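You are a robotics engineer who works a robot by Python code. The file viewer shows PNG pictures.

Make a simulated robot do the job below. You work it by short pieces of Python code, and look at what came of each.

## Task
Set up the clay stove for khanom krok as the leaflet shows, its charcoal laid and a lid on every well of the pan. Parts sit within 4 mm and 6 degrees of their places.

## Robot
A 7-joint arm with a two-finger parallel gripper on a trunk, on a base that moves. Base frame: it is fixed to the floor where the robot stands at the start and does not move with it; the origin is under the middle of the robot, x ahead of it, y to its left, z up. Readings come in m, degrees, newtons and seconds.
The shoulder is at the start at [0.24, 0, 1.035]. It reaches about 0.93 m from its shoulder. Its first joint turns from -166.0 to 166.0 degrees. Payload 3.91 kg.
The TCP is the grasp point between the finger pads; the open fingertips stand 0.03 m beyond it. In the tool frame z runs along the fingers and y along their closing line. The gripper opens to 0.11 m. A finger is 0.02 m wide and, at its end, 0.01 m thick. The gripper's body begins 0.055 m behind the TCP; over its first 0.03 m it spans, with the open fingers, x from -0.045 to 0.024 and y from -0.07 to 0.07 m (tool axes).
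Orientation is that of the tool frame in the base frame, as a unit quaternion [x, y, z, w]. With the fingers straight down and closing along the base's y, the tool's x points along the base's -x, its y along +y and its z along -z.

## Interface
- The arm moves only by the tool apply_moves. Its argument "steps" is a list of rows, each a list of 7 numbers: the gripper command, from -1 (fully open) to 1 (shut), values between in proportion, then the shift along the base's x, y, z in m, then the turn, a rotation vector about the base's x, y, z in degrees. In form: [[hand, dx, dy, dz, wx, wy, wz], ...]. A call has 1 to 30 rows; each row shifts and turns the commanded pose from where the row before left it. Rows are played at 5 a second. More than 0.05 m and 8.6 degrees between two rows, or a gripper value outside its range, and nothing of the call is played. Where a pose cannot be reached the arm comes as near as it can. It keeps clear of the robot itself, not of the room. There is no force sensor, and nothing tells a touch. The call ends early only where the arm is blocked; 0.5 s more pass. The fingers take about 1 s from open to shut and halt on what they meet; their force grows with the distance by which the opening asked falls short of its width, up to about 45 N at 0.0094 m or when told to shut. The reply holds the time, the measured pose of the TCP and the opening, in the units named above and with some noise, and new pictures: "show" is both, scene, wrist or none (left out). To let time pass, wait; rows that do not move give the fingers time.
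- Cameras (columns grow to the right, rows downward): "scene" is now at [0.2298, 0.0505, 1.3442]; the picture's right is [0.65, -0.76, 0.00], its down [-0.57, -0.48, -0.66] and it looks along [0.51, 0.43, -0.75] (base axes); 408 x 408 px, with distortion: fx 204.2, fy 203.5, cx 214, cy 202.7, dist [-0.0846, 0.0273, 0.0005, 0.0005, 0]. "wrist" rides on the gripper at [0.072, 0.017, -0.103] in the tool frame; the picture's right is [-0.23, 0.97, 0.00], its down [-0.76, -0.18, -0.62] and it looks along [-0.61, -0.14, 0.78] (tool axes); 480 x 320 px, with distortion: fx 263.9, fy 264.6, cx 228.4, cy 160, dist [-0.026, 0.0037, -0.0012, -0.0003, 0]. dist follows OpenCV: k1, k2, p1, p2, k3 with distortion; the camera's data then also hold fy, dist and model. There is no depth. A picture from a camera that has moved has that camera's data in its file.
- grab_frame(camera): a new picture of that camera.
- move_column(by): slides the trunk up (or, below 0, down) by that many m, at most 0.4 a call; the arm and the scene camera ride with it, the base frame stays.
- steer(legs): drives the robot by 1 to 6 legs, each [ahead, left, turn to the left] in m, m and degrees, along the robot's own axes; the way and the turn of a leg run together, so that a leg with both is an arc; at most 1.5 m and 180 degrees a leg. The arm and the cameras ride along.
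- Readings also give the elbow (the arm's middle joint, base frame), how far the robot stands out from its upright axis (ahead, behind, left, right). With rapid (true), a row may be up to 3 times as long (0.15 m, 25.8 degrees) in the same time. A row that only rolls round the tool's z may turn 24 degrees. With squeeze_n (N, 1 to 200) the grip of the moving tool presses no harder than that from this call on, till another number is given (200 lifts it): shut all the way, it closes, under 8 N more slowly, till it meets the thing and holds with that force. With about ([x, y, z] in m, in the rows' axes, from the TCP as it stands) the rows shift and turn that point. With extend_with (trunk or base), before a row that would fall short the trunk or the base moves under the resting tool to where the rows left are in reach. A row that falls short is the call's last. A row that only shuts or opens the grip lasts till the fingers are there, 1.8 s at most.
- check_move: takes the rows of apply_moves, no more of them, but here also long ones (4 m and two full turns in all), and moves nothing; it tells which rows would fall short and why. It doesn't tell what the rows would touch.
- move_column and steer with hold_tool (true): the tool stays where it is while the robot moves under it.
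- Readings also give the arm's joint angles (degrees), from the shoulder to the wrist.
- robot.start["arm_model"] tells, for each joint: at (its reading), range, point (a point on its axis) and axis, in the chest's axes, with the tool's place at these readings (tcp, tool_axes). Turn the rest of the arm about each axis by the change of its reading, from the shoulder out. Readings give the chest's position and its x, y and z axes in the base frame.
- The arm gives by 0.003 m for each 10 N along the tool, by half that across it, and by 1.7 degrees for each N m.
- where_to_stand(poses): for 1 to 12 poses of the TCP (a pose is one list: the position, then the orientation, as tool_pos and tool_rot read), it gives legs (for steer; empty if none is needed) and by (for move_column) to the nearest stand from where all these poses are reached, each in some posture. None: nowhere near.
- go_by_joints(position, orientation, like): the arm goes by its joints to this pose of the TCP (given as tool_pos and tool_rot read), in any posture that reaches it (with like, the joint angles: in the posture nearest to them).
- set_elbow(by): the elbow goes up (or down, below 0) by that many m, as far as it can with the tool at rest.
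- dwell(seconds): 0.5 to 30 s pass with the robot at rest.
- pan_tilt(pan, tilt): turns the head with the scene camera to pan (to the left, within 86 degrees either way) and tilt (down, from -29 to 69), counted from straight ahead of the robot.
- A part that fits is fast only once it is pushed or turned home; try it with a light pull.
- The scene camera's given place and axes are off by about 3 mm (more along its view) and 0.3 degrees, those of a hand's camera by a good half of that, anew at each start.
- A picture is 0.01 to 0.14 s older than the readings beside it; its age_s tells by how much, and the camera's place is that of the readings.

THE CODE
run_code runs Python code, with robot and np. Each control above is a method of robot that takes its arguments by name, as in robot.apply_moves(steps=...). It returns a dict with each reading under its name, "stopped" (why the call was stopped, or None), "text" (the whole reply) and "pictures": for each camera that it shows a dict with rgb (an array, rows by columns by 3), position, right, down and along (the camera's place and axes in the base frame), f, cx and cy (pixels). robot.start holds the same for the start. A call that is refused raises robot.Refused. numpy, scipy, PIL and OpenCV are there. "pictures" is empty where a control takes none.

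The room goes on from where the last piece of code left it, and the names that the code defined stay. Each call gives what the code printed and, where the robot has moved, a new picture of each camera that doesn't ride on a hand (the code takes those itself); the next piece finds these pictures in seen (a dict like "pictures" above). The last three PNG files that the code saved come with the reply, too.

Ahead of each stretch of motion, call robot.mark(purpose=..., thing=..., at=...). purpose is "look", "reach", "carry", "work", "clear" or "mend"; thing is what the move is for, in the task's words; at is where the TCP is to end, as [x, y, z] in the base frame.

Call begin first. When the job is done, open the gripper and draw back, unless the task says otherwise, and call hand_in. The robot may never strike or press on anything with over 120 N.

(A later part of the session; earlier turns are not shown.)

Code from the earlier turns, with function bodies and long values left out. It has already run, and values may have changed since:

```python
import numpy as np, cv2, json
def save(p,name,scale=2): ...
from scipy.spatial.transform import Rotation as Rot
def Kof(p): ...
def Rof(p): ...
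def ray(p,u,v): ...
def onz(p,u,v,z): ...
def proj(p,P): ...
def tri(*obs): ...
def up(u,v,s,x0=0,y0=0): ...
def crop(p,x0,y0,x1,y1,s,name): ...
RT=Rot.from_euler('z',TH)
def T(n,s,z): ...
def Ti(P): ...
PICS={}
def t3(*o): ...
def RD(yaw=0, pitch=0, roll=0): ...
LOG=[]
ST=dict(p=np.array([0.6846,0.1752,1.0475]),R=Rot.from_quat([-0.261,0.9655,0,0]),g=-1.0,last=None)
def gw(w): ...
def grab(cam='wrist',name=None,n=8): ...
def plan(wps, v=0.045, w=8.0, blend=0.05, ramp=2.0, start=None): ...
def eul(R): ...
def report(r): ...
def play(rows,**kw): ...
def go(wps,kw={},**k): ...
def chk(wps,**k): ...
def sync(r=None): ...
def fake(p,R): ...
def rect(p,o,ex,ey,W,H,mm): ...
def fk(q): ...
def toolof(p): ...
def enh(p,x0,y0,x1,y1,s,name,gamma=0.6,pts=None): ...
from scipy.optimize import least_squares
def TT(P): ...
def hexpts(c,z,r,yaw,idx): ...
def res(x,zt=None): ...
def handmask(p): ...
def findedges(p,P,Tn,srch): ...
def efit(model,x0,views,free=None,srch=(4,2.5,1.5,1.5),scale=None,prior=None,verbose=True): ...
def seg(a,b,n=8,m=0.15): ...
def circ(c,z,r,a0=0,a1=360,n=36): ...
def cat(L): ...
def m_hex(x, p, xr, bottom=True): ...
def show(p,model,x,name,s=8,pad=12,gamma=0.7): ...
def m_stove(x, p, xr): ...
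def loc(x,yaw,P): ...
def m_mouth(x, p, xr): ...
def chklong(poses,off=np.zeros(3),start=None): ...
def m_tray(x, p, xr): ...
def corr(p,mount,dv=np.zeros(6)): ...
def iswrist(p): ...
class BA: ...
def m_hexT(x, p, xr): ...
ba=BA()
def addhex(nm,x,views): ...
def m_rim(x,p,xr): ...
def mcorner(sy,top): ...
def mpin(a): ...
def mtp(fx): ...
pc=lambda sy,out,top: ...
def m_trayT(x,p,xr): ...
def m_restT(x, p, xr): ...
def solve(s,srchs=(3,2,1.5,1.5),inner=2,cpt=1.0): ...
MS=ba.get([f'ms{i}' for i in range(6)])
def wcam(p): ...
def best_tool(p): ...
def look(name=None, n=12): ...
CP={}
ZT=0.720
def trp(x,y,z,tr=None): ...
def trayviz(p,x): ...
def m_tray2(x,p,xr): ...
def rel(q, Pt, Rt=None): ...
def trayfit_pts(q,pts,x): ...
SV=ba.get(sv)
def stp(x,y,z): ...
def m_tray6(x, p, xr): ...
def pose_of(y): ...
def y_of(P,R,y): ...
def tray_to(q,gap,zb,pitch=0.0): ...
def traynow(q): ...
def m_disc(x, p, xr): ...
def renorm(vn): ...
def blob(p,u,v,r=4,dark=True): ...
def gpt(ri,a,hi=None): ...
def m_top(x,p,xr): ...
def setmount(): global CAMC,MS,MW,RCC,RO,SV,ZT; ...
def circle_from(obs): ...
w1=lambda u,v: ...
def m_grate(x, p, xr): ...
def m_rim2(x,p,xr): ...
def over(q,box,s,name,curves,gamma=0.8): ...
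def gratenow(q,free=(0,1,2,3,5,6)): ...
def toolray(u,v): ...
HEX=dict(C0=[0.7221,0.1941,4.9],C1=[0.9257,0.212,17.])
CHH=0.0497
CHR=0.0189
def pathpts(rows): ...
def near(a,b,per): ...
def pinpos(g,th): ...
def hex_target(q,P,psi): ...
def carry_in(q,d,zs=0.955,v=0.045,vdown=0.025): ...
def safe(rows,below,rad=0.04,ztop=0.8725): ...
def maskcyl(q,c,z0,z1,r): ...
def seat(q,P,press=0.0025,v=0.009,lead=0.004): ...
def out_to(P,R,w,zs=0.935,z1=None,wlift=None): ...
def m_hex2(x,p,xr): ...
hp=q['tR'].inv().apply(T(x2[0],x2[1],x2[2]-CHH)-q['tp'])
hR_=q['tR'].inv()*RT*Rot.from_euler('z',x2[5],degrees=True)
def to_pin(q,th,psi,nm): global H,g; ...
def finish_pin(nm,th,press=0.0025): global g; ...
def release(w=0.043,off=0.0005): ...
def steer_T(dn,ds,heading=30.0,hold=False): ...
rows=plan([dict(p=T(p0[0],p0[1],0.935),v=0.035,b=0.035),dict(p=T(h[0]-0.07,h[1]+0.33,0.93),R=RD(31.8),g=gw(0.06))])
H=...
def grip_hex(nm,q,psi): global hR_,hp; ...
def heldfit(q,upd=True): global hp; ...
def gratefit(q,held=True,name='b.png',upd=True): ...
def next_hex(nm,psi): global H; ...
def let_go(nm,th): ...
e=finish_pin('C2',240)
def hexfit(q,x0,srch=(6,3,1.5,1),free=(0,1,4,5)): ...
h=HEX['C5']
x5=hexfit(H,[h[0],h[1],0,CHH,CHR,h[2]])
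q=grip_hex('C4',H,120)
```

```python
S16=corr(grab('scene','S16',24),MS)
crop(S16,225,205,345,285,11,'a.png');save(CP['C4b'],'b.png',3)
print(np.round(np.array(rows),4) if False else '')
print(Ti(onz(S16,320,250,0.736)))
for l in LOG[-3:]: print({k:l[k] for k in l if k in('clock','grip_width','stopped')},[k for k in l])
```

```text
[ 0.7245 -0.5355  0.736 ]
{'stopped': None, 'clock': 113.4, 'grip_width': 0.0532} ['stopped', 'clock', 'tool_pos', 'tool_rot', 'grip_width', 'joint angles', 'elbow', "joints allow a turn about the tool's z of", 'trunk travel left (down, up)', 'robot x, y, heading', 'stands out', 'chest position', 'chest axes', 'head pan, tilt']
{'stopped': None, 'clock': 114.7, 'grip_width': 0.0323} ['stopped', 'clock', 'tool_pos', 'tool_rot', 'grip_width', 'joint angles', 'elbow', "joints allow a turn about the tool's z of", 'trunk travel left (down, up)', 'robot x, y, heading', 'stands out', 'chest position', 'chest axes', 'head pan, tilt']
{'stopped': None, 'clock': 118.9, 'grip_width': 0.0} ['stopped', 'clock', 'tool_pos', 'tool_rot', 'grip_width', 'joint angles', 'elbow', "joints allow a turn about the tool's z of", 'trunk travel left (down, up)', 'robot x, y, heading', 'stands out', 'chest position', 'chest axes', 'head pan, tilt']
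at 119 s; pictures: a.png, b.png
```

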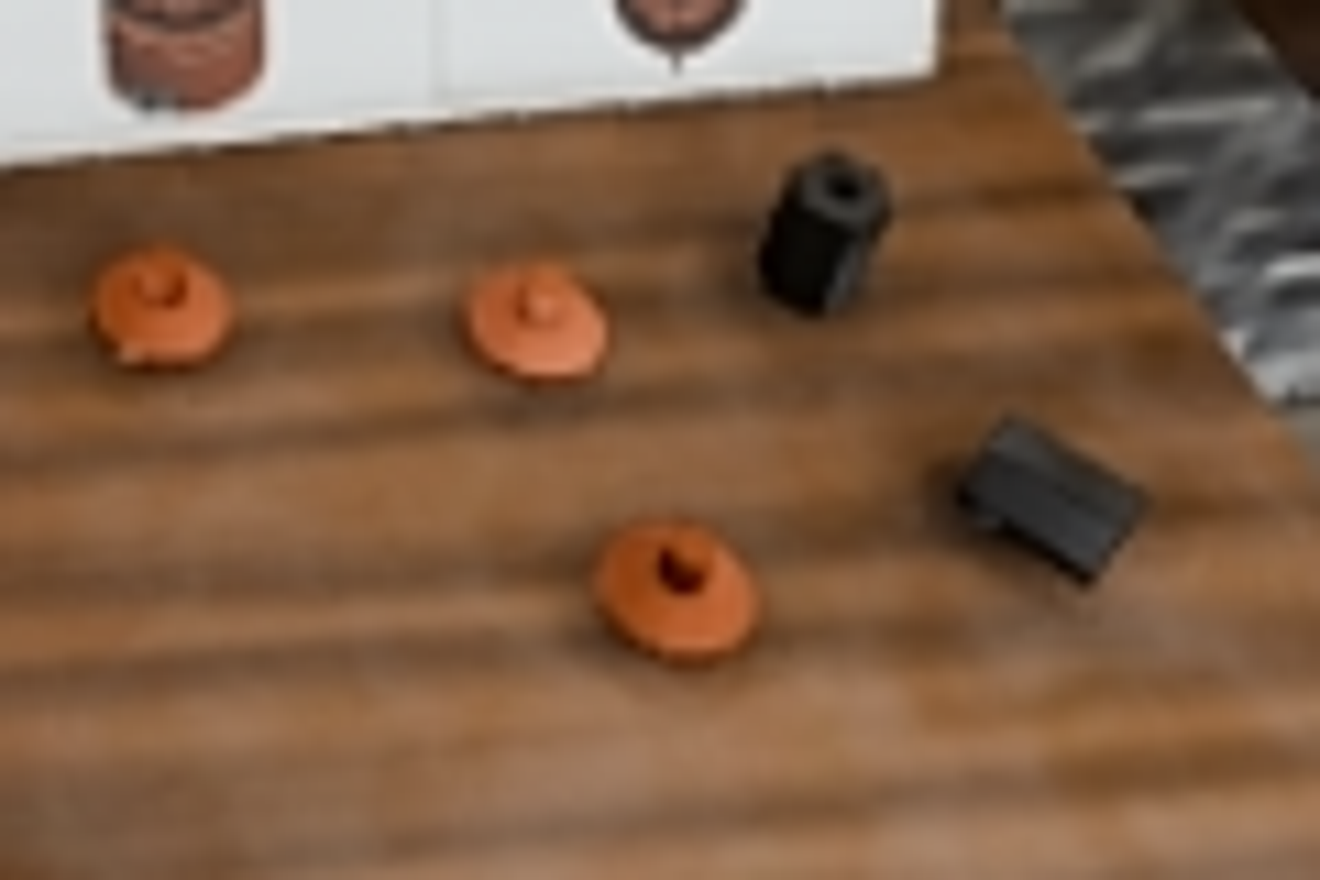

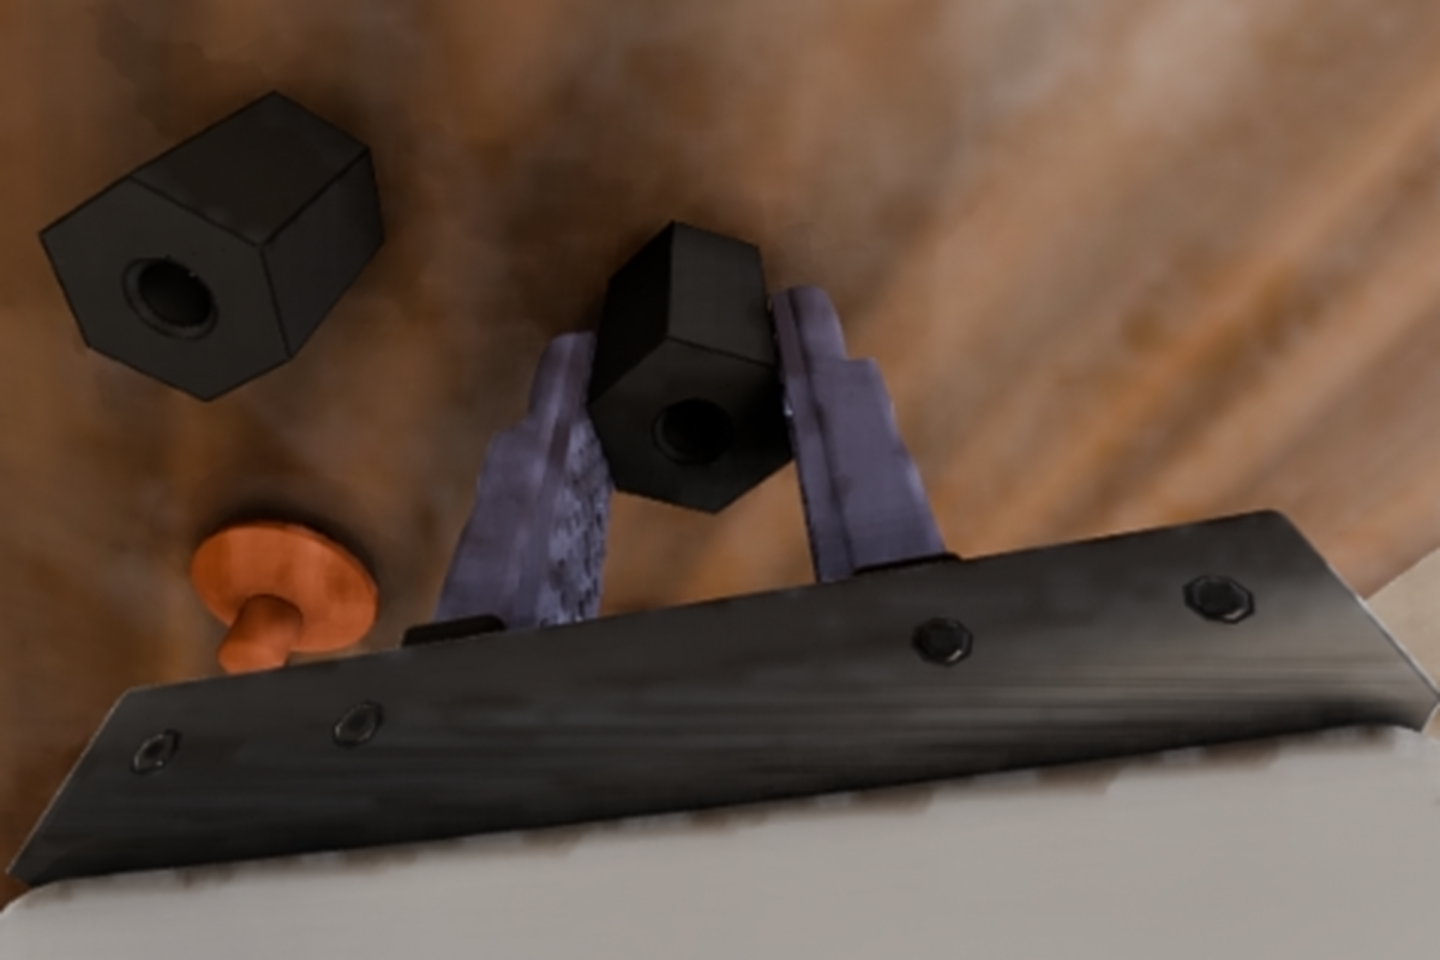

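```python
a=Ti(onz(S16,*up(985,455,11,225,205),0.745));b=Ti(onz(S16,*up(1115,545,11,225,205),0.745));print(a,b,np.degrees(np.arctan2(*(b-a)[[1,0]])))
print('next table',t3((ba.cam('S2'),*up(970,462,3)),(S16,312,161)),Ti(onz(ba.cam('W0'),*up(467,492,3),0.8)),Ti(onz(ba.cam('W0'),*up(467,492,3),0.72)))
h=HEX['C5'];rows=out_to([h[0],h[1],0.84],RD(near(h[2],110,60)),0.07)
if safe(rows,0.03):
    robot.mark(purpose='reach',thing='charcoal',at=list(T(h[0],h[1],0.777)))
    play(rows);H=look('C5a',24);save(H,'a.png',3)
```

```text
[ 0.7396 -0.5163  0.745 ] [ 0.6993 -0.5413  0.745 ] -148.1678732080665
next table (array([ 1.0457, -0.6169,  0.9126]), [0.0033, 0.0033]) [ 0.5247 -0.7233  0.8   ] [ 0.5531 -0.7891  0.72  ]
  rows 14 gap over rim 0.032 every row is in reach
t 122.2 stopped None | tcp(T) [ 0.8422 -0.5056  0.8396] ypr [109.14   0.04  -0.11] | meas-cmd mm [ 0.3  0.2 -0.4] deg [ 0.07 -0.09  0.32] | w 0.0699
  joints [9.8, 96.4, 99.0, 62.7, 80.2, 85.2, -1.1] elbow(T) [ 0.6956 -0.1752  1.0719] chest(T) [ 0.2511 -0.0782  1.0353]
at 122 s; pictures: scene, a.png
```

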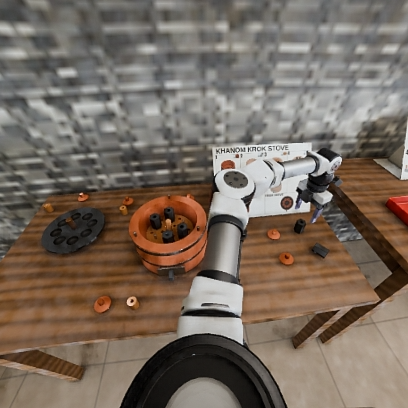

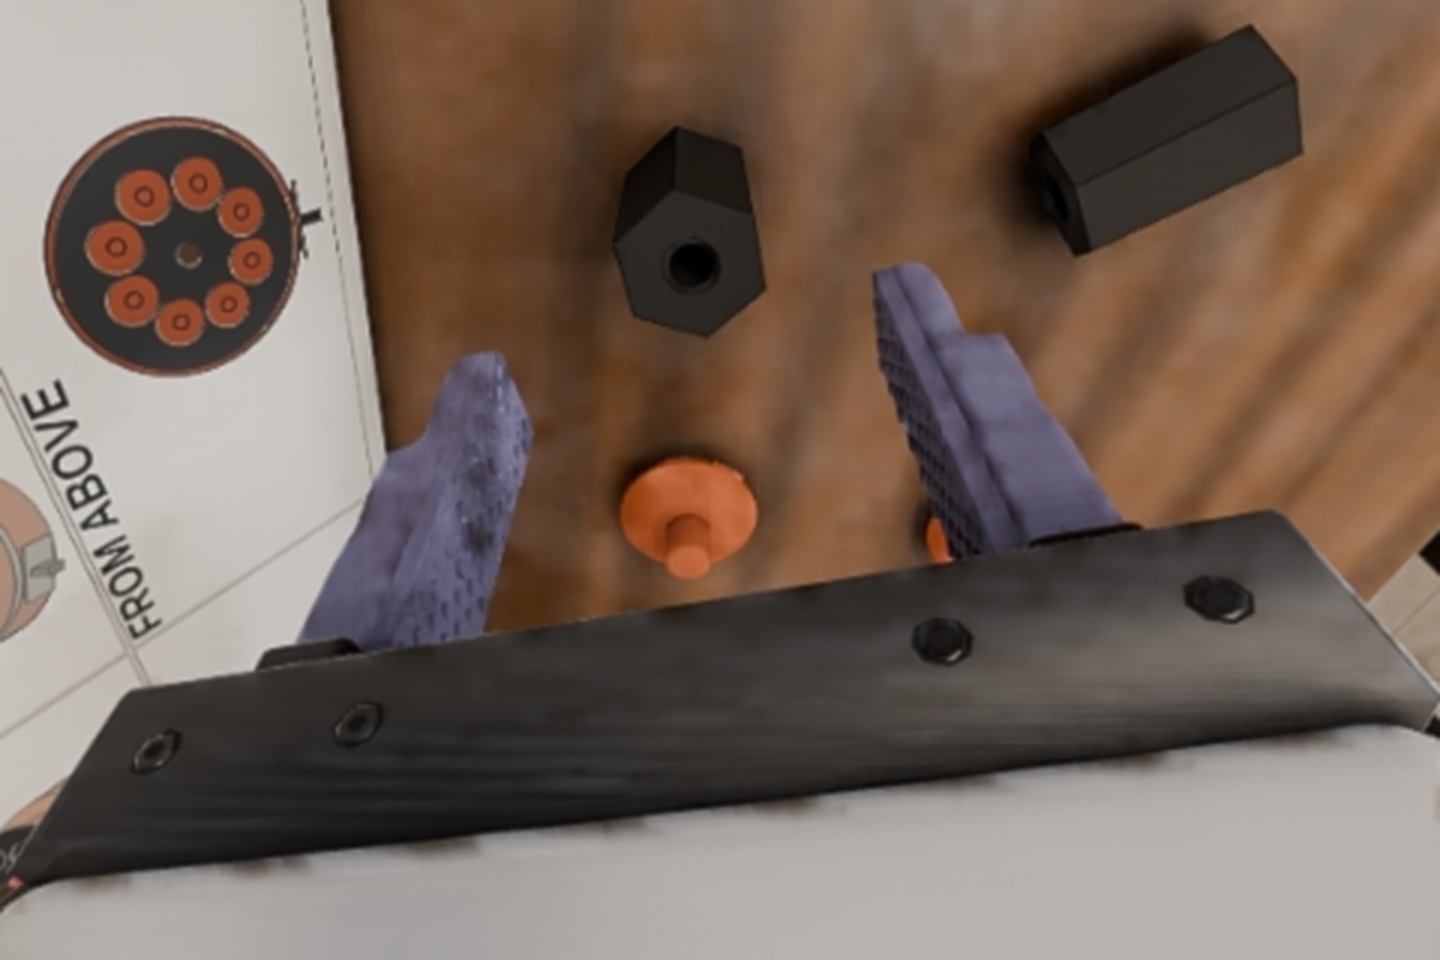

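```python
FALL1=H
enh(H,330,0,445,95,11,'a.png',0.45)
import types
src_grip=grip_hex
def grip_hex(nm,q,psi):
    global hp,hR_
    h=HEX[nm];x=hexfit(q,[h[0],h[1],ZT+CHH,CHH,CHR,h[2]]);med=np.median(abs(efit.fun));n=len(efit.fun)
    assert med<0.35 and n>40 and abs(x[4]-CHR)<0.0008,(x,med,n)
    yw=near(x[5],psi,60)
    d=rel(q,T(x[0],x[1],x[2]+0.005),RD(yw));dd=Ti(d['p']-ST['p']);print('  step',dd,yw)
    if dd[2]<-0.08: go([dict(p=d['p']+[0,0,0.045],R=d['R'],g=gw(0.055),v=0.04,b=0.01),dict(p=d['p'],g=gw(0.05),v=0.025)])
    else: go([dict(**d,g=gw(0.05))],v=0.025)
    play([[1,0,0,0,0,0,0]],squeeze_n=40)
    q2=look(nm+'b');t=Ti(q2['tp']);x2=hexfit(q2,[t[0],t[1],0,CHH,CHR,eul(q2['tR'])[0]],(6,3,1.5))
    hp=q2['tR'].inv().apply(T(x2[0],x2[1],x2[2]-CHH)-q2['tp']);hR_=q2['tR'].inv()*RT*Rot.from_euler('z',eul(q2['tR'])[0],degrees=True)
    print('  bottom in tool',hp);assert abs(hp[1])<0.0012 and abs(hp[0])<0.004 and 0.030<ST['last']['grip_width']<0.034
    return q2
q=grip_hex('C5',H,110)
enh(q,300,0,480,180,6,'c.png',0.45)
to_pin(q,300,SV[2]+120,'C5')
```

```text
fit [ 0.8428 -0.5056  0.7695  0.0497  0.0189 48.4701] n 80 med 0.158
  step [-0.0001  0.0001 -0.0654] 108.47012655171588
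5 rows
t 123.7 stopped None | tcp(T) [ 0.8438 -0.5027  0.7742] ypr [108.42  -0.23   0.28] | meas-cmd mm [ 2.   3.2 -0.4] deg [-0.15  0.16  0.3 ] | w 0.0498
  joints [9.8, 91.4, 101.7, 62.4, 83.1, 80.1, -0.3] elbow(T) [ 0.6989 -0.1758  1.036 ] chest(T) [ 0.2511 -0.0782  1.0353]
t 124.7 stopped None | tcp(T) [ 0.8438 -0.5027  0.7742] ypr [108.42  -0.23   0.28] | meas-cmd mm [ 2.   3.2 -0.4] deg [-0.15  0.16  0.3 ] | w 0.0322
  joints [9.8, 91.4, 101.7, 62.4, 83.0, 80.1, -0.2] elbow(T) [ 0.6989 -0.1758  1.036 ] chest(T) [ 0.2511 -0.0782  1.0353]
fit [  0.8444  -0.505    0.7695   0.0497   0.0188 108.3802] n 57 med 0.216
  bottom in tool [0.0019 0.     0.0554]
  rows 18 gap over rim 0.027 every row is in reach
t 128.7 stopped None | tcp(T) [ 0.867  -0.0508  0.8874] ypr [118.9   -0.17   0.19] | meas-cmd mm [-0.4  0.   1.4] deg [-0.08  0.08  0.49] | w 0.0322
  joints [-53.5, 100.7, 90.8, 99.1, 79.4, 87.4, 15.6] elbow(T) [0.5909 0.1807 1.1027] chest(T) [ 0.2503 -0.0785  1.0337]
  held: rigid [ 0.8679 -0.0524  0.8312] fit [ 0.8678 -0.0518  0.8303] 118.8 0.08 46
fit [ 0.843  -0.0008 28.5627  0.8009  0.083   0.      0.    ] n 55 med 0.19
  pin-bottom [ 0.0015  0.0027 -0.0297]
at 129 s; pictures: scene, a.png, c.png, b.png
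```

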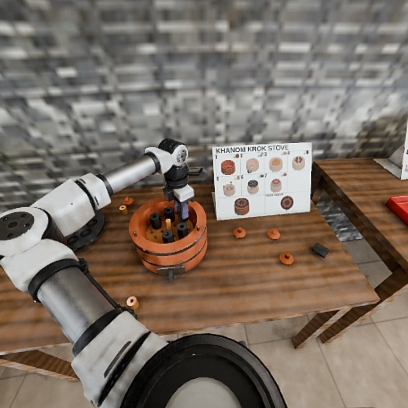

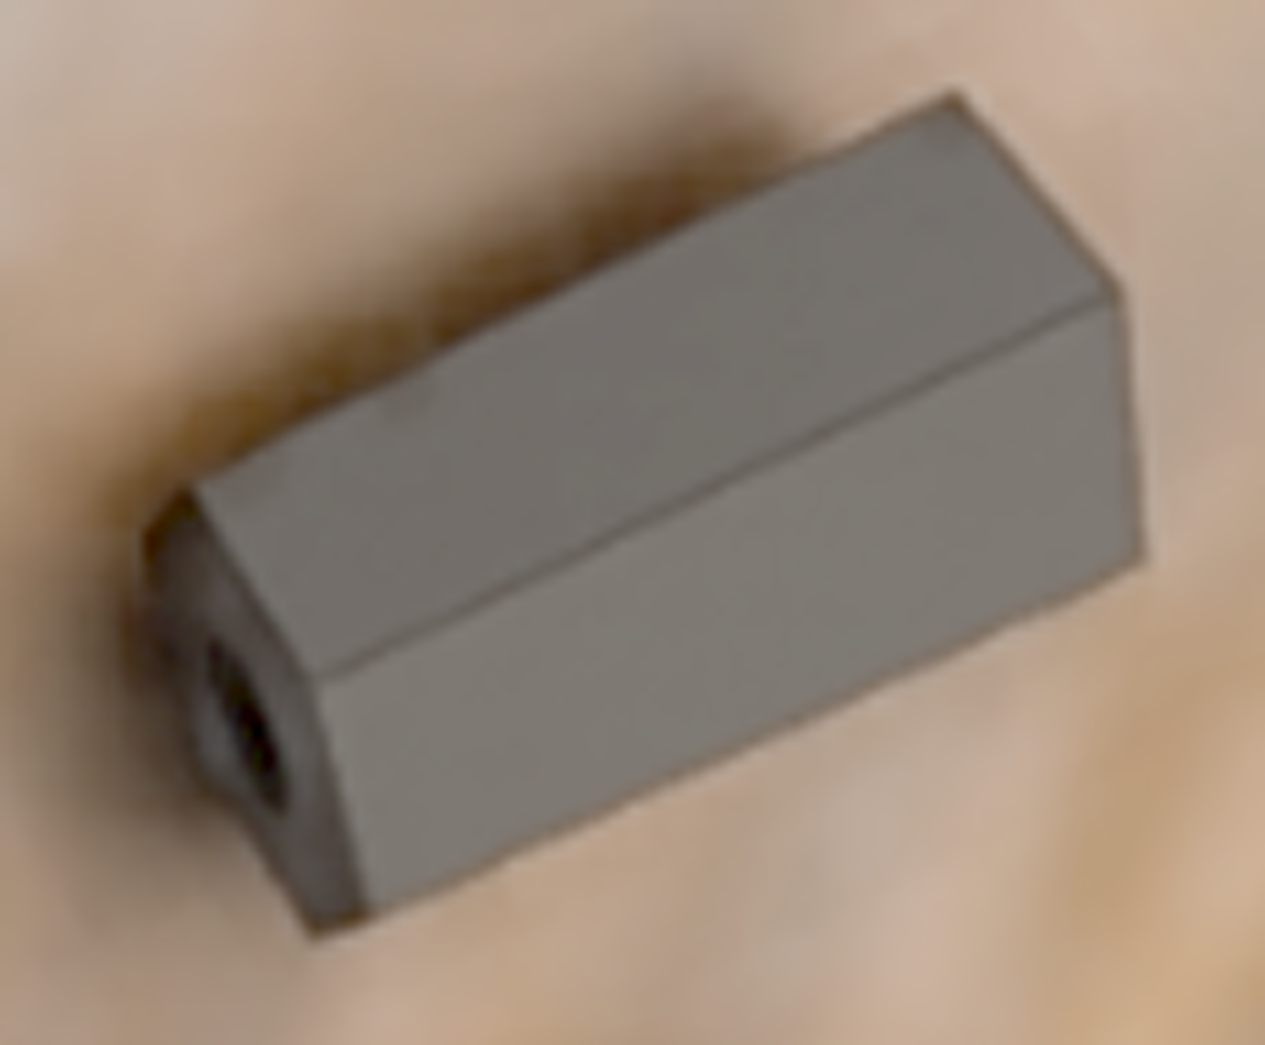

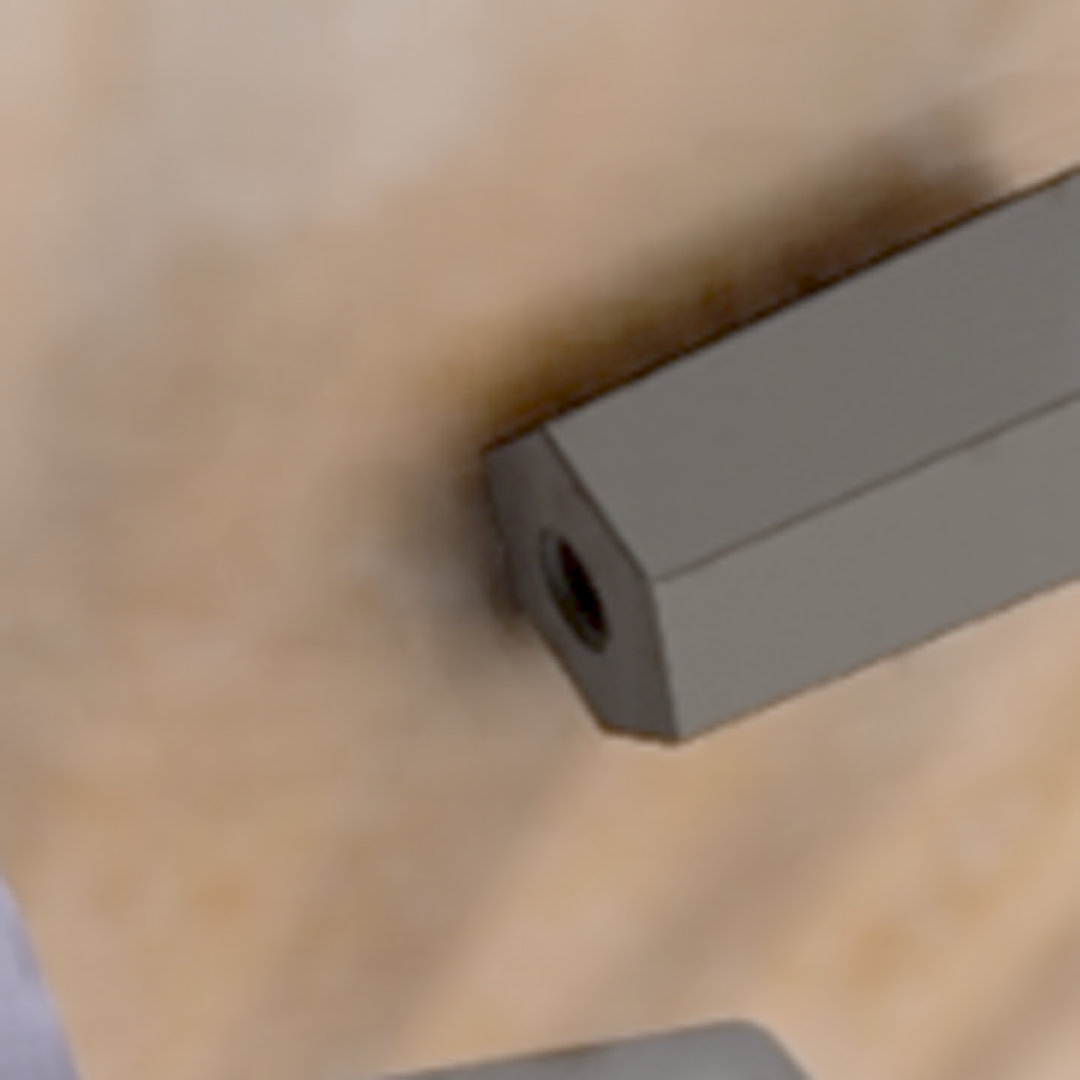

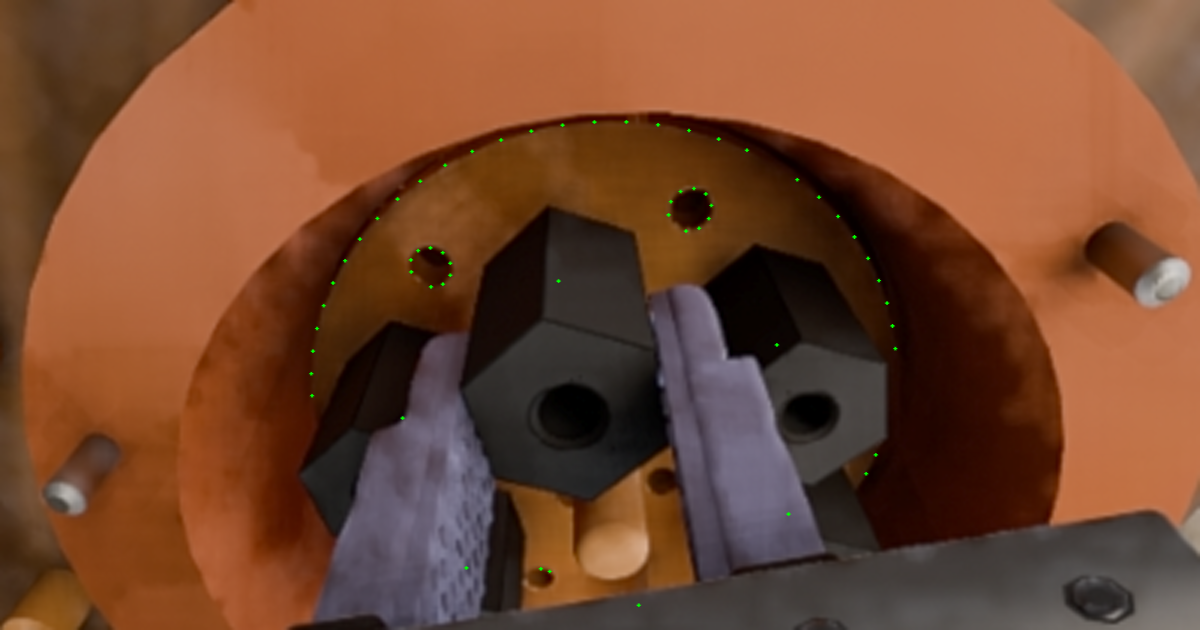

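```python
e=finish_pin('C5',300)
def lying(x,L):
    # x: n,s,heading,zc ; L: list of (end(+1 far,-1 near), angle from the left horizontal over the top)
    out=[]
    for en,a in L:
        a=np.radians(a);out.append([en*CHH/2,CHR*np.cos(a),x[3]+CHR*np.sin(a)])
    return TT(loc(x,x[2],out))
L1_=[(-1,0),(-1,60),(-1,120),(-1,180),(1,0),(1,60),(1,120)]
uv1=np.array([up(u,v,11,330,0) for u,v in [(193,484),(318,682),(370,916),(316,940),(955,90),(1120,290),(1146,560)]])
L2_=[(-1,0),(-1,60),(-1,120),(-1,180),(-1,-60)]
uv2=np.array([up(u,v,6,300,0) for u,v in [(545,423),(655,581),(680,744),(603,730),(482,455)]])
s=least_squares(lambda x:np.r_[(proj(FALL1,lying(x,L1_))-uv1).ravel(),0.5*(proj(q,lying(x,L2_))-uv2).ravel()],[0.7245,-0.5355,212,0.7364],x_scale=[.001,.001,1,.001]);print(s.x,s.fun.round(1))
FL=s.x
print('next table corner',t3((ba.cam('W0'),*up(467,492,3)),(corr(PICS['S16'],MS),407,232)))
crop(S16,290,140,408,290,8,'a.png')
```

```text
offset [ 0.0015  0.0027 -0.0297]
6 rows
t 130.2 stopped None | tcp(T) [ 0.8696 -0.0483  0.8571] ypr [118.9   -0.14   0.08] | meas-cmd mm [ 0.7 -0.2  3.3] deg [ 0.   -0.    0.49] | w 0.0322
  joints [-53.3, 98.5, 93.3, 99.0, 81.8, 85.3, 15.8] elbow(T) [0.5932 0.1833 1.0857] chest(T) [ 0.2499 -0.0786  1.0339]
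  held: rigid [ 0.8705 -0.0493  0.8013] fit [ 0.8704 -0.0491  0.8011] 119.2 0.09 53
fit [ 0.8431 -0.0008 28.4423  0.8004  0.083   0.      0.    ] n 46 med 0.22
  seated error [0.0011 0.0001 0.0007]
[  0.7255  -0.5351 215.8935   0.7339] [-0.3  0.1 -0.5  0.3  0.5  0.7  0.1  0.1  0.2 -0.1  0.2 -0.2  0.   0.4
 -0.2 -0.2 -0.4 -0.3 -0.2 -0.5  0.2 -0.3  0.1 -1. ]
next table corner (array([ 0.455 , -0.4302,  1.1272]), [0.0524, 0.0524])
at 130 s; pictures: scene, b.png, a.png
```

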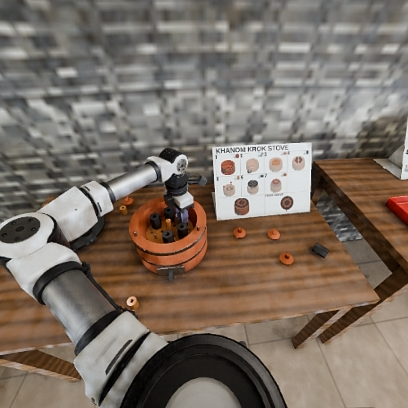

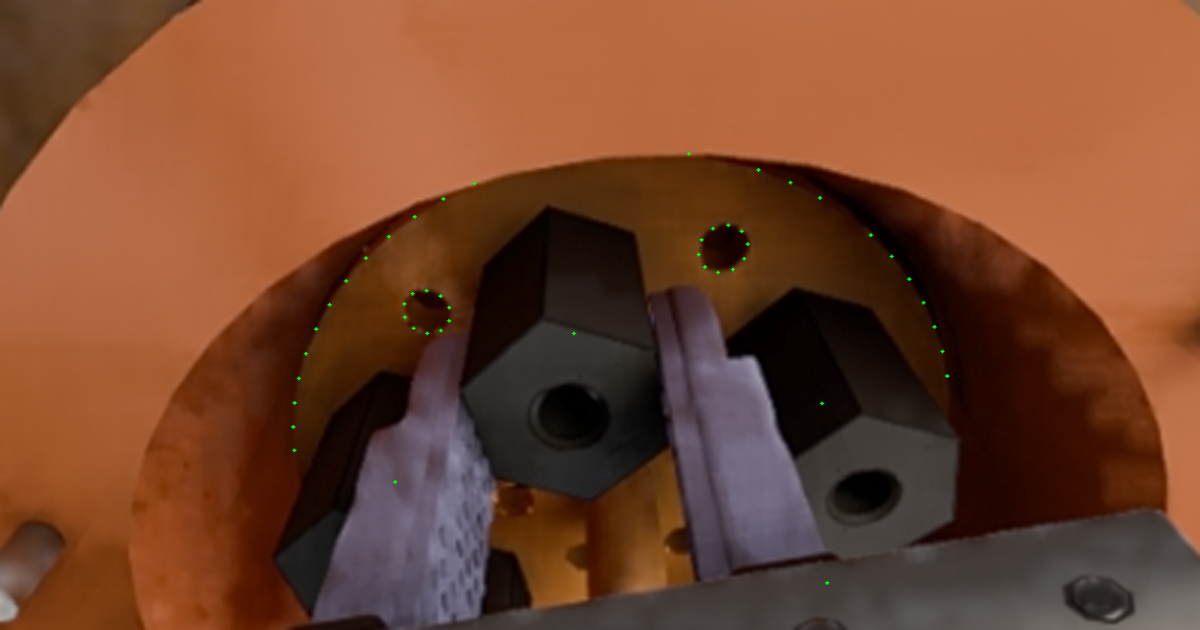

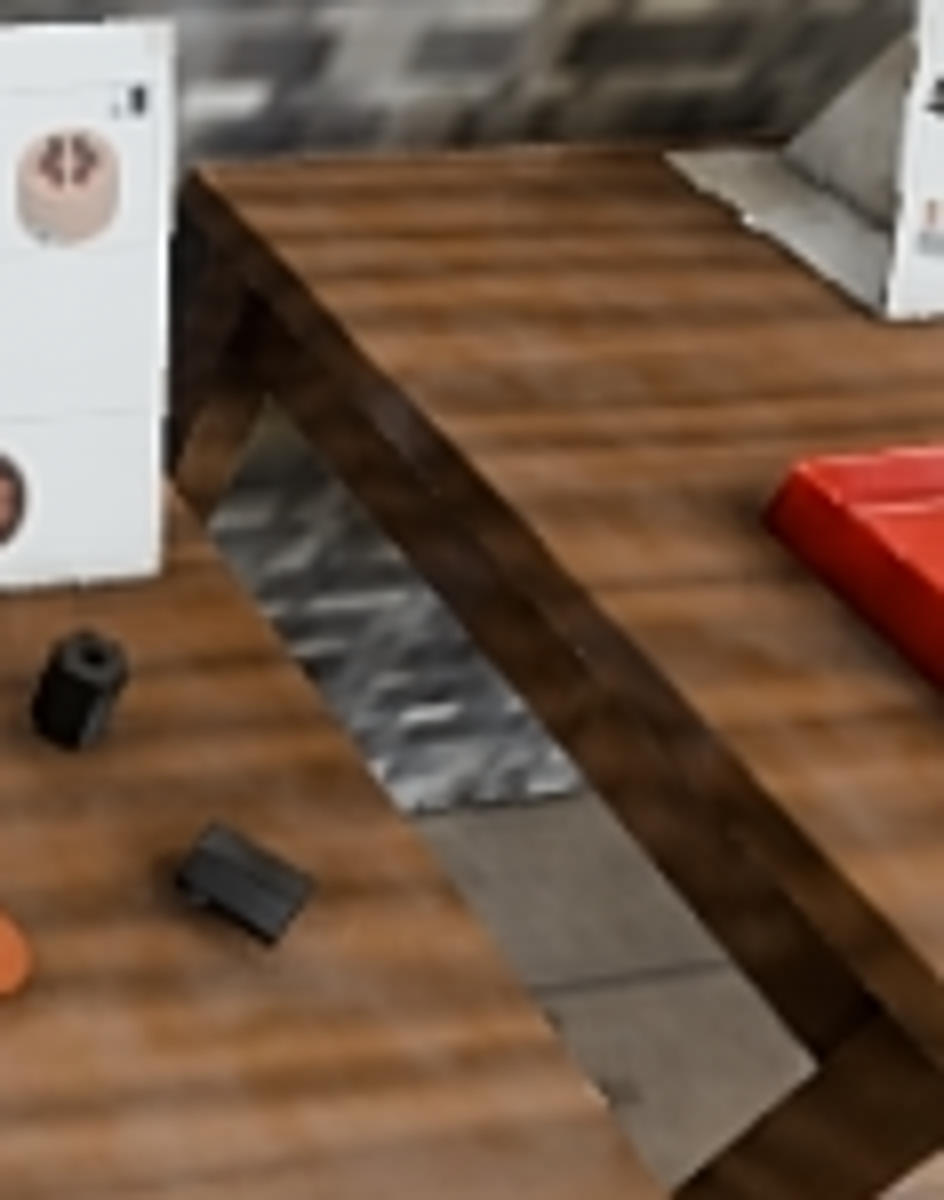

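```python
o,d1=ray(S16,*up(200,168,8,290,140));_,d2=ray(S16,*up(944,1065,8,290,140));nn=np.cross(d1,d2)
for uv in [(460,515),(467,492)]:
    o2,d=ray(ba.cam('W0'),*up(*uv,3));print(Ti(o2+d*((o-o2)@nn)/(d@nn)))
PT=38
def ly(x,y,z,f=None):
    f=FL if f is None else f; return TT(loc(f,f[2],[[x,y,z]]))[0]
tipx,tipz=0.000,0.7185+0.0035+0.01*np.sin(np.radians(PT))
gx,gz=tipx+0.03*np.sin(np.radians(PT)),tipz+0.03*np.cos(np.radians(PT));print(gx,gz)
Rp=RD(FL[2]-180,PT)
seq=[(ST['p']+[0,0,0.08],ST['R']),(ly(0.06,0,0.88),RD(FL[2]-180,PT-10)),(ly(gx,0,gz),Rp),(ly(gx,0,gz+0.06),Rp),(T(0.68,-0.36,0.84),RD(60,-5)),(T(0.68,-0.24,0.81),RD(88,-52)),(T(0.68,-0.24,0.77),RD(88,-52)),(T(0.68,-0.25,0.84),RD(118,0))]
chklong(seq)
for P,R in seq[1:3]+seq[5:7]: print('wrist',Ti(P+R.apply([0,0,-0.205])),'cam',Ti(P+R.apply([0.093,0.02,-0.09])),'rail',Ti(P+R.apply([0.024,0.07,-0.055])),Ti(P+R.apply([0.024,-0.07,-0.055])),Ti(P+R.apply([-0.045,0.07,-0.055])),Ti(P+R.apply([-0.045,-0.07,-0.055])))
```

```text
[ 0.566  -0.8177  0.7114]
[ 0.5325 -0.7413  0.7782]
0.018469844259769747 0.7517969373614583
every row is in reach
wrist [ 0.5989 -0.6267  1.061 ] cam [ 0.5644 -0.627   0.9158] rail [ 0.5977 -0.5412  0.9173] [ 0.6798 -0.6546  0.9173] [ 0.6471 -0.5055  0.9497] [ 0.7292 -0.6189  0.9497]
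wrist [ 0.6083 -0.62    0.9133] cam [ 0.5945 -0.6052  0.7655] rail [ 0.6267 -0.5202  0.7804] [ 0.7088 -0.6336  0.7804] [ 0.6708 -0.4883  0.8228] [ 0.7528 -0.6017  0.8228]
wrist [ 0.6856 -0.0786  0.9362] cam [ 0.6605 -0.2256  0.9387] rail [ 0.611  -0.209   0.8628] [ 0.751  -0.2139  0.8628] [ 0.6125 -0.1666  0.8084] [ 0.7524 -0.1714  0.8084]
wrist [ 0.6856 -0.0786  0.8962] cam [ 0.6605 -0.2256  0.8987] rail [ 0.611  -0.209   0.8228] [ 0.751  -0.2139  0.8228] [ 0.6125 -0.1666  0.7684] [ 0.7524 -0.1714  0.7684]
at 130 s; pictures: scene
```

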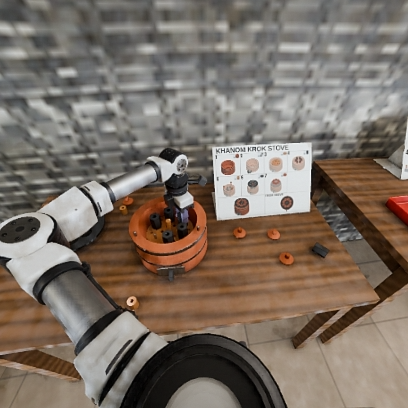

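```python
if abs(e[2])<0.0025: let_go('C5',300)
p0=Ti(ST['p']);hv=ly(gx+0.028,0,gz+0.043)
wps=[dict(p=T(p0[0],p0[1],0.94),v=0.035,b=0.035),dict(p=T(0.77,-0.33,0.93),R=RD(70,15),g=gw(0.065),b=0.1),dict(p=hv+[0,0,0.04],R=RD(FL[2]-180+3,PT-2),b=0.03),dict(p=hv,R=Rp,v=0.025)]
rows=plan(wps)
if safe(rows,0.032):
    robot.mark(purpose='mend',thing='fallen charcoal',at=list(ly(gx,0,gz)))
    play(rows);F1=look('F1',24);save(F1,'a.png',3)
    LA=[(1,60*k) for k in range(6)]+[(-1,0),(-1,60),(-1,120),(-1,180)]
    enh(F1,170,20,300,150,8,'b.png',0.45,proj(F1,lying(FL,LA)))
```

```text
t 131.1 stopped None | tcp(T) [ 0.8696 -0.0482  0.8569] ypr [118.9   -0.14   0.08] | meas-cmd mm [ 0.7 -0.1  0.8] deg [ 0.   -0.    0.49] | w 0.0428
  joints [-53.3, 98.6, 93.3, 99.0, 81.8, 85.2, 15.8] elbow(T) [0.5932 0.1833 1.0857] chest(T) [ 0.2503 -0.0785  1.0337]
  rows 19 gap over rim 0.032 every row is in reach
t 135.4 stopped None | tcp(T) [ 0.6869 -0.5615  0.7946] ypr [36.31 37.96 -0.4 ] | meas-cmd mm [-0.9  0.9 -0.2] deg [-0.28 -0.15  0.17] | w 0.0651
  joints [32.0, 98.8, 114.0, 76.5, 98.6, 99.2, 37.1] elbow(T) [ 0.6372 -0.2989  1.0782] chest(T) [ 0.2503 -0.0785  1.0337]
at 135 s; pictures: scene, c.png, a.png, b.png
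```

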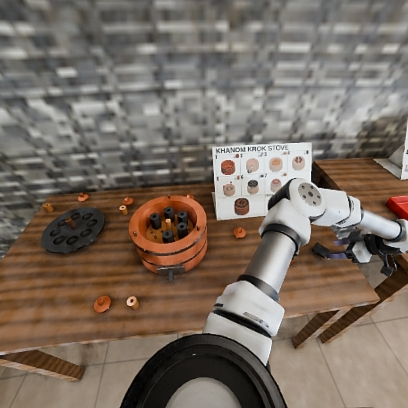

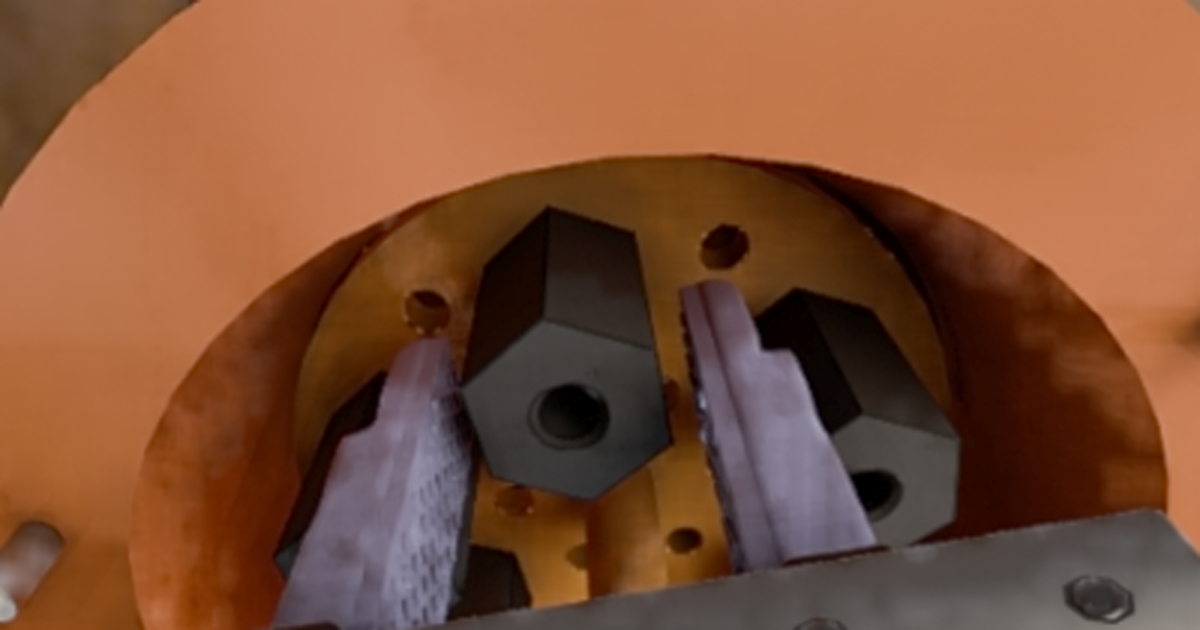

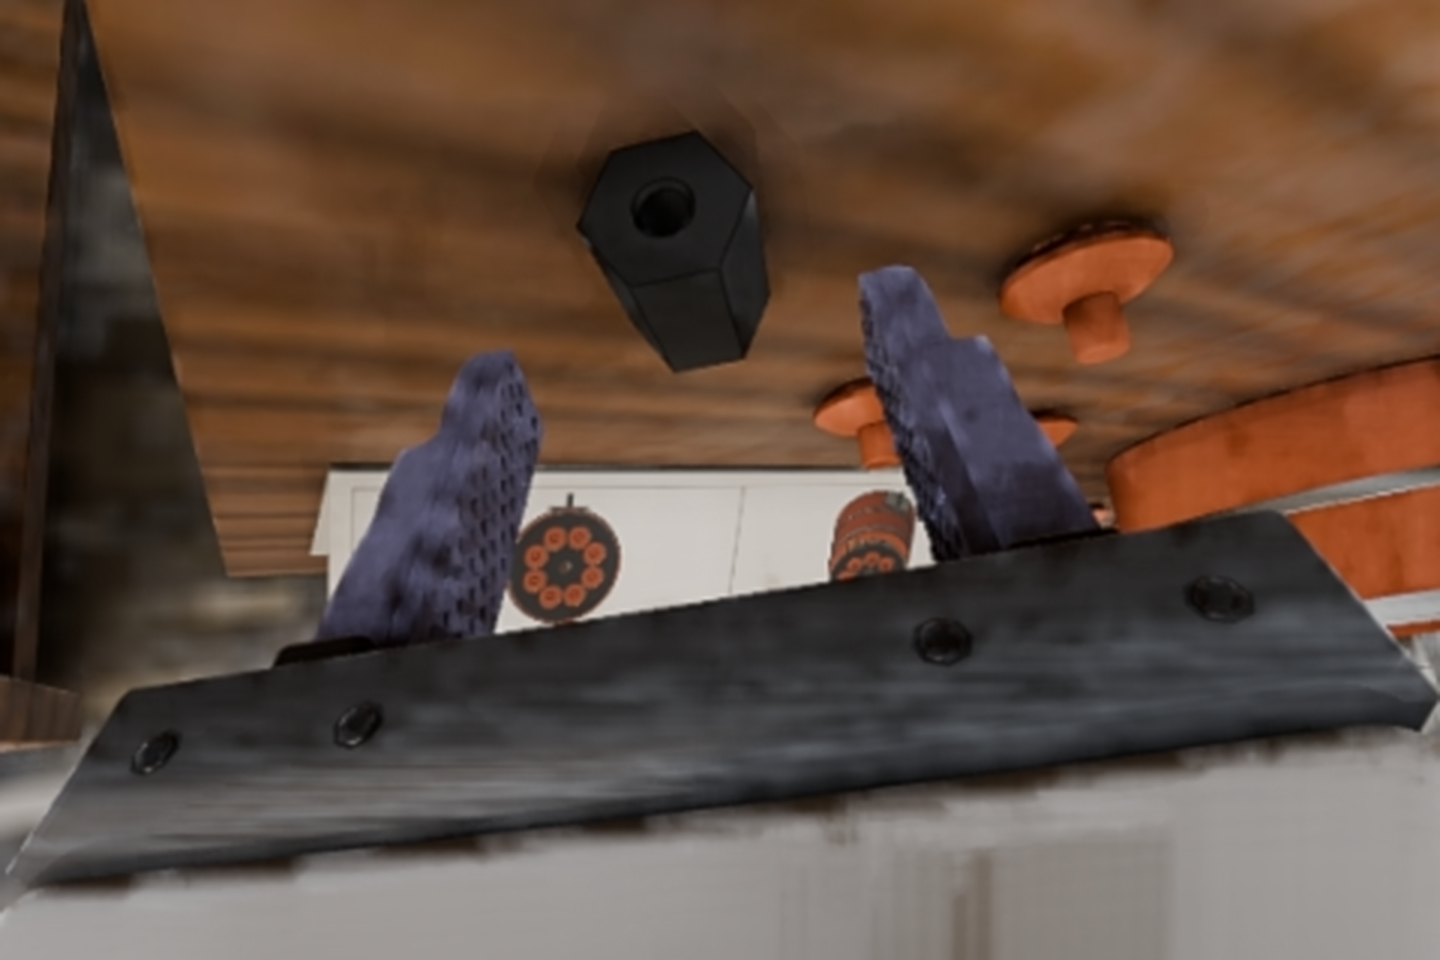

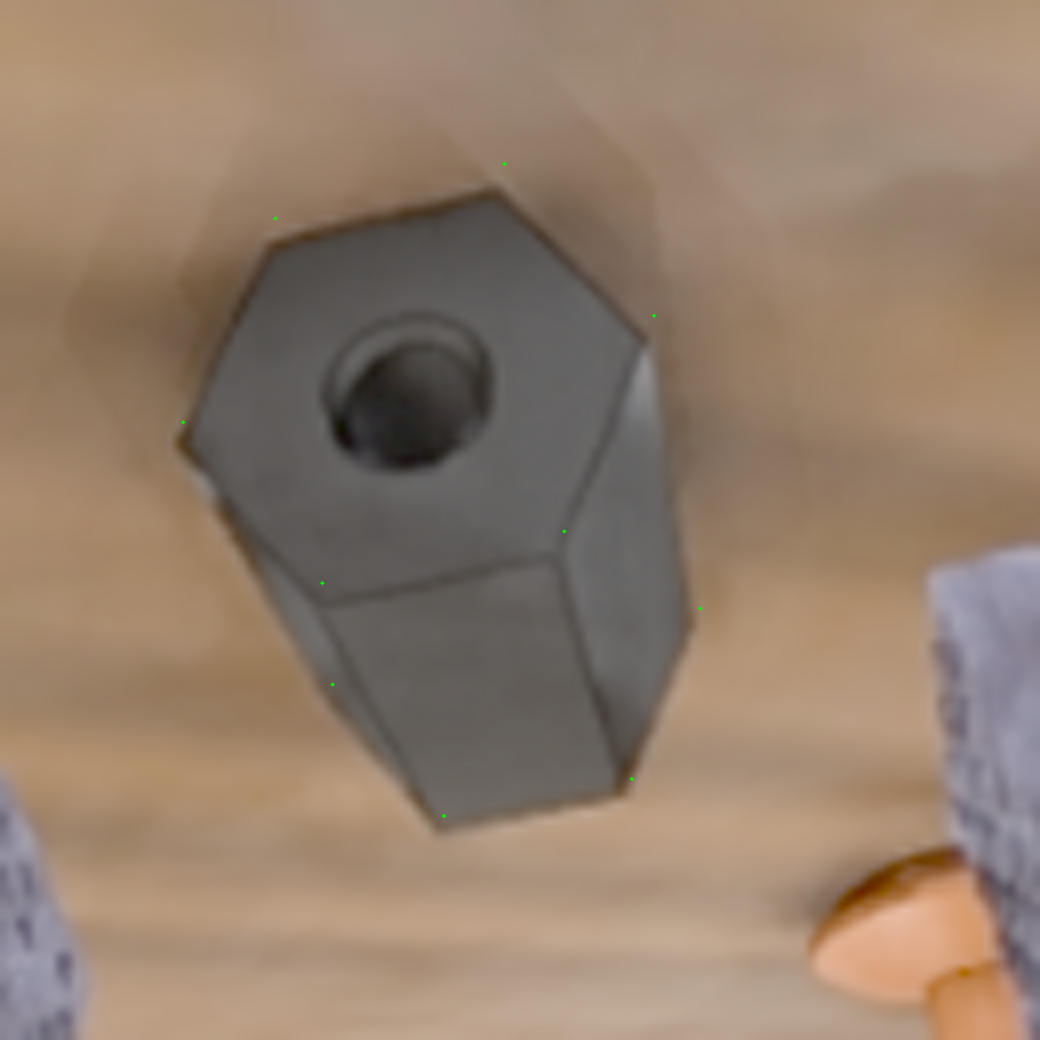

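```python
L3=[(1,60*k) for k in range(6)]+[(-1,60),(-1,120),(-1,180)]
uv3=np.array([up(u,v,8,170,20) for u,v in [(178,441),(324,606),(557,553),(646,342),(496,188),(272,243),(440,832),(624,796),(694,622)]])
s=least_squares(lambda x:(proj(F1,lying(x,L3))-uv3).ravel(),FL,x_scale=[.001,.001,1,.001]);print(s.x,s.fun.round(1));FL2=s.x
zt2=FL2[3]-CHR*0.866;print(zt2)
d=rel(F1,ly(gx,0,gz-0.7185+zt2,FL2),RD(FL2[2]-180,PT));print(Ti(d['p']-ST['p']))
go([dict(**d,g=gw(0.056))],v=0.018)
F2=look('F2')
play([[1,0,0,0,0,0,0]],squeeze_n=30)
F3=look('F3');save(F3,'a.png',3)
```

```text
[  0.7275  -0.5348 215.8073   0.7346] [ 0.3  0.4 -0.7 -0.2  0.1  0.1  0.1 -0.3  0.3  0.1 -0.  -0.1 -0.1 -0.2
  0.2 -0.2 -0.1  0.4]
0.7182797755322906
[ 0.025   0.016  -0.0427]
5 rows
t 137.3 stopped None | tcp(T) [ 0.7133 -0.5445  0.7527] ypr [35.74 37.93 -0.21] | meas-cmd mm [0.5 1.9 0.6] deg [-0.44 -0.16  0.02] | w 0.0603
  joints [30.0, 95.7, 116.9, 75.8, 101.5, 95.0, 38.0] elbow(T) [ 0.6467 -0.2863  1.0544] chest(T) [ 0.2503 -0.0785  1.0337]
t 138.6 stopped None | tcp(T) [ 0.7133 -0.5445  0.7526] ypr [35.74 37.93 -0.21] | meas-cmd mm [0.5 1.9 0.5] deg [-0.44 -0.16  0.02] | w 0.0367
  joints [30.0, 95.7, 116.9, 75.8, 101.5, 95.0, 38.0] elbow(T) [ 0.6467 -0.2863  1.0544] chest(T) [ 0.2503 -0.0785  1.0337]
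at 139 s; pictures: scene, a.png
```

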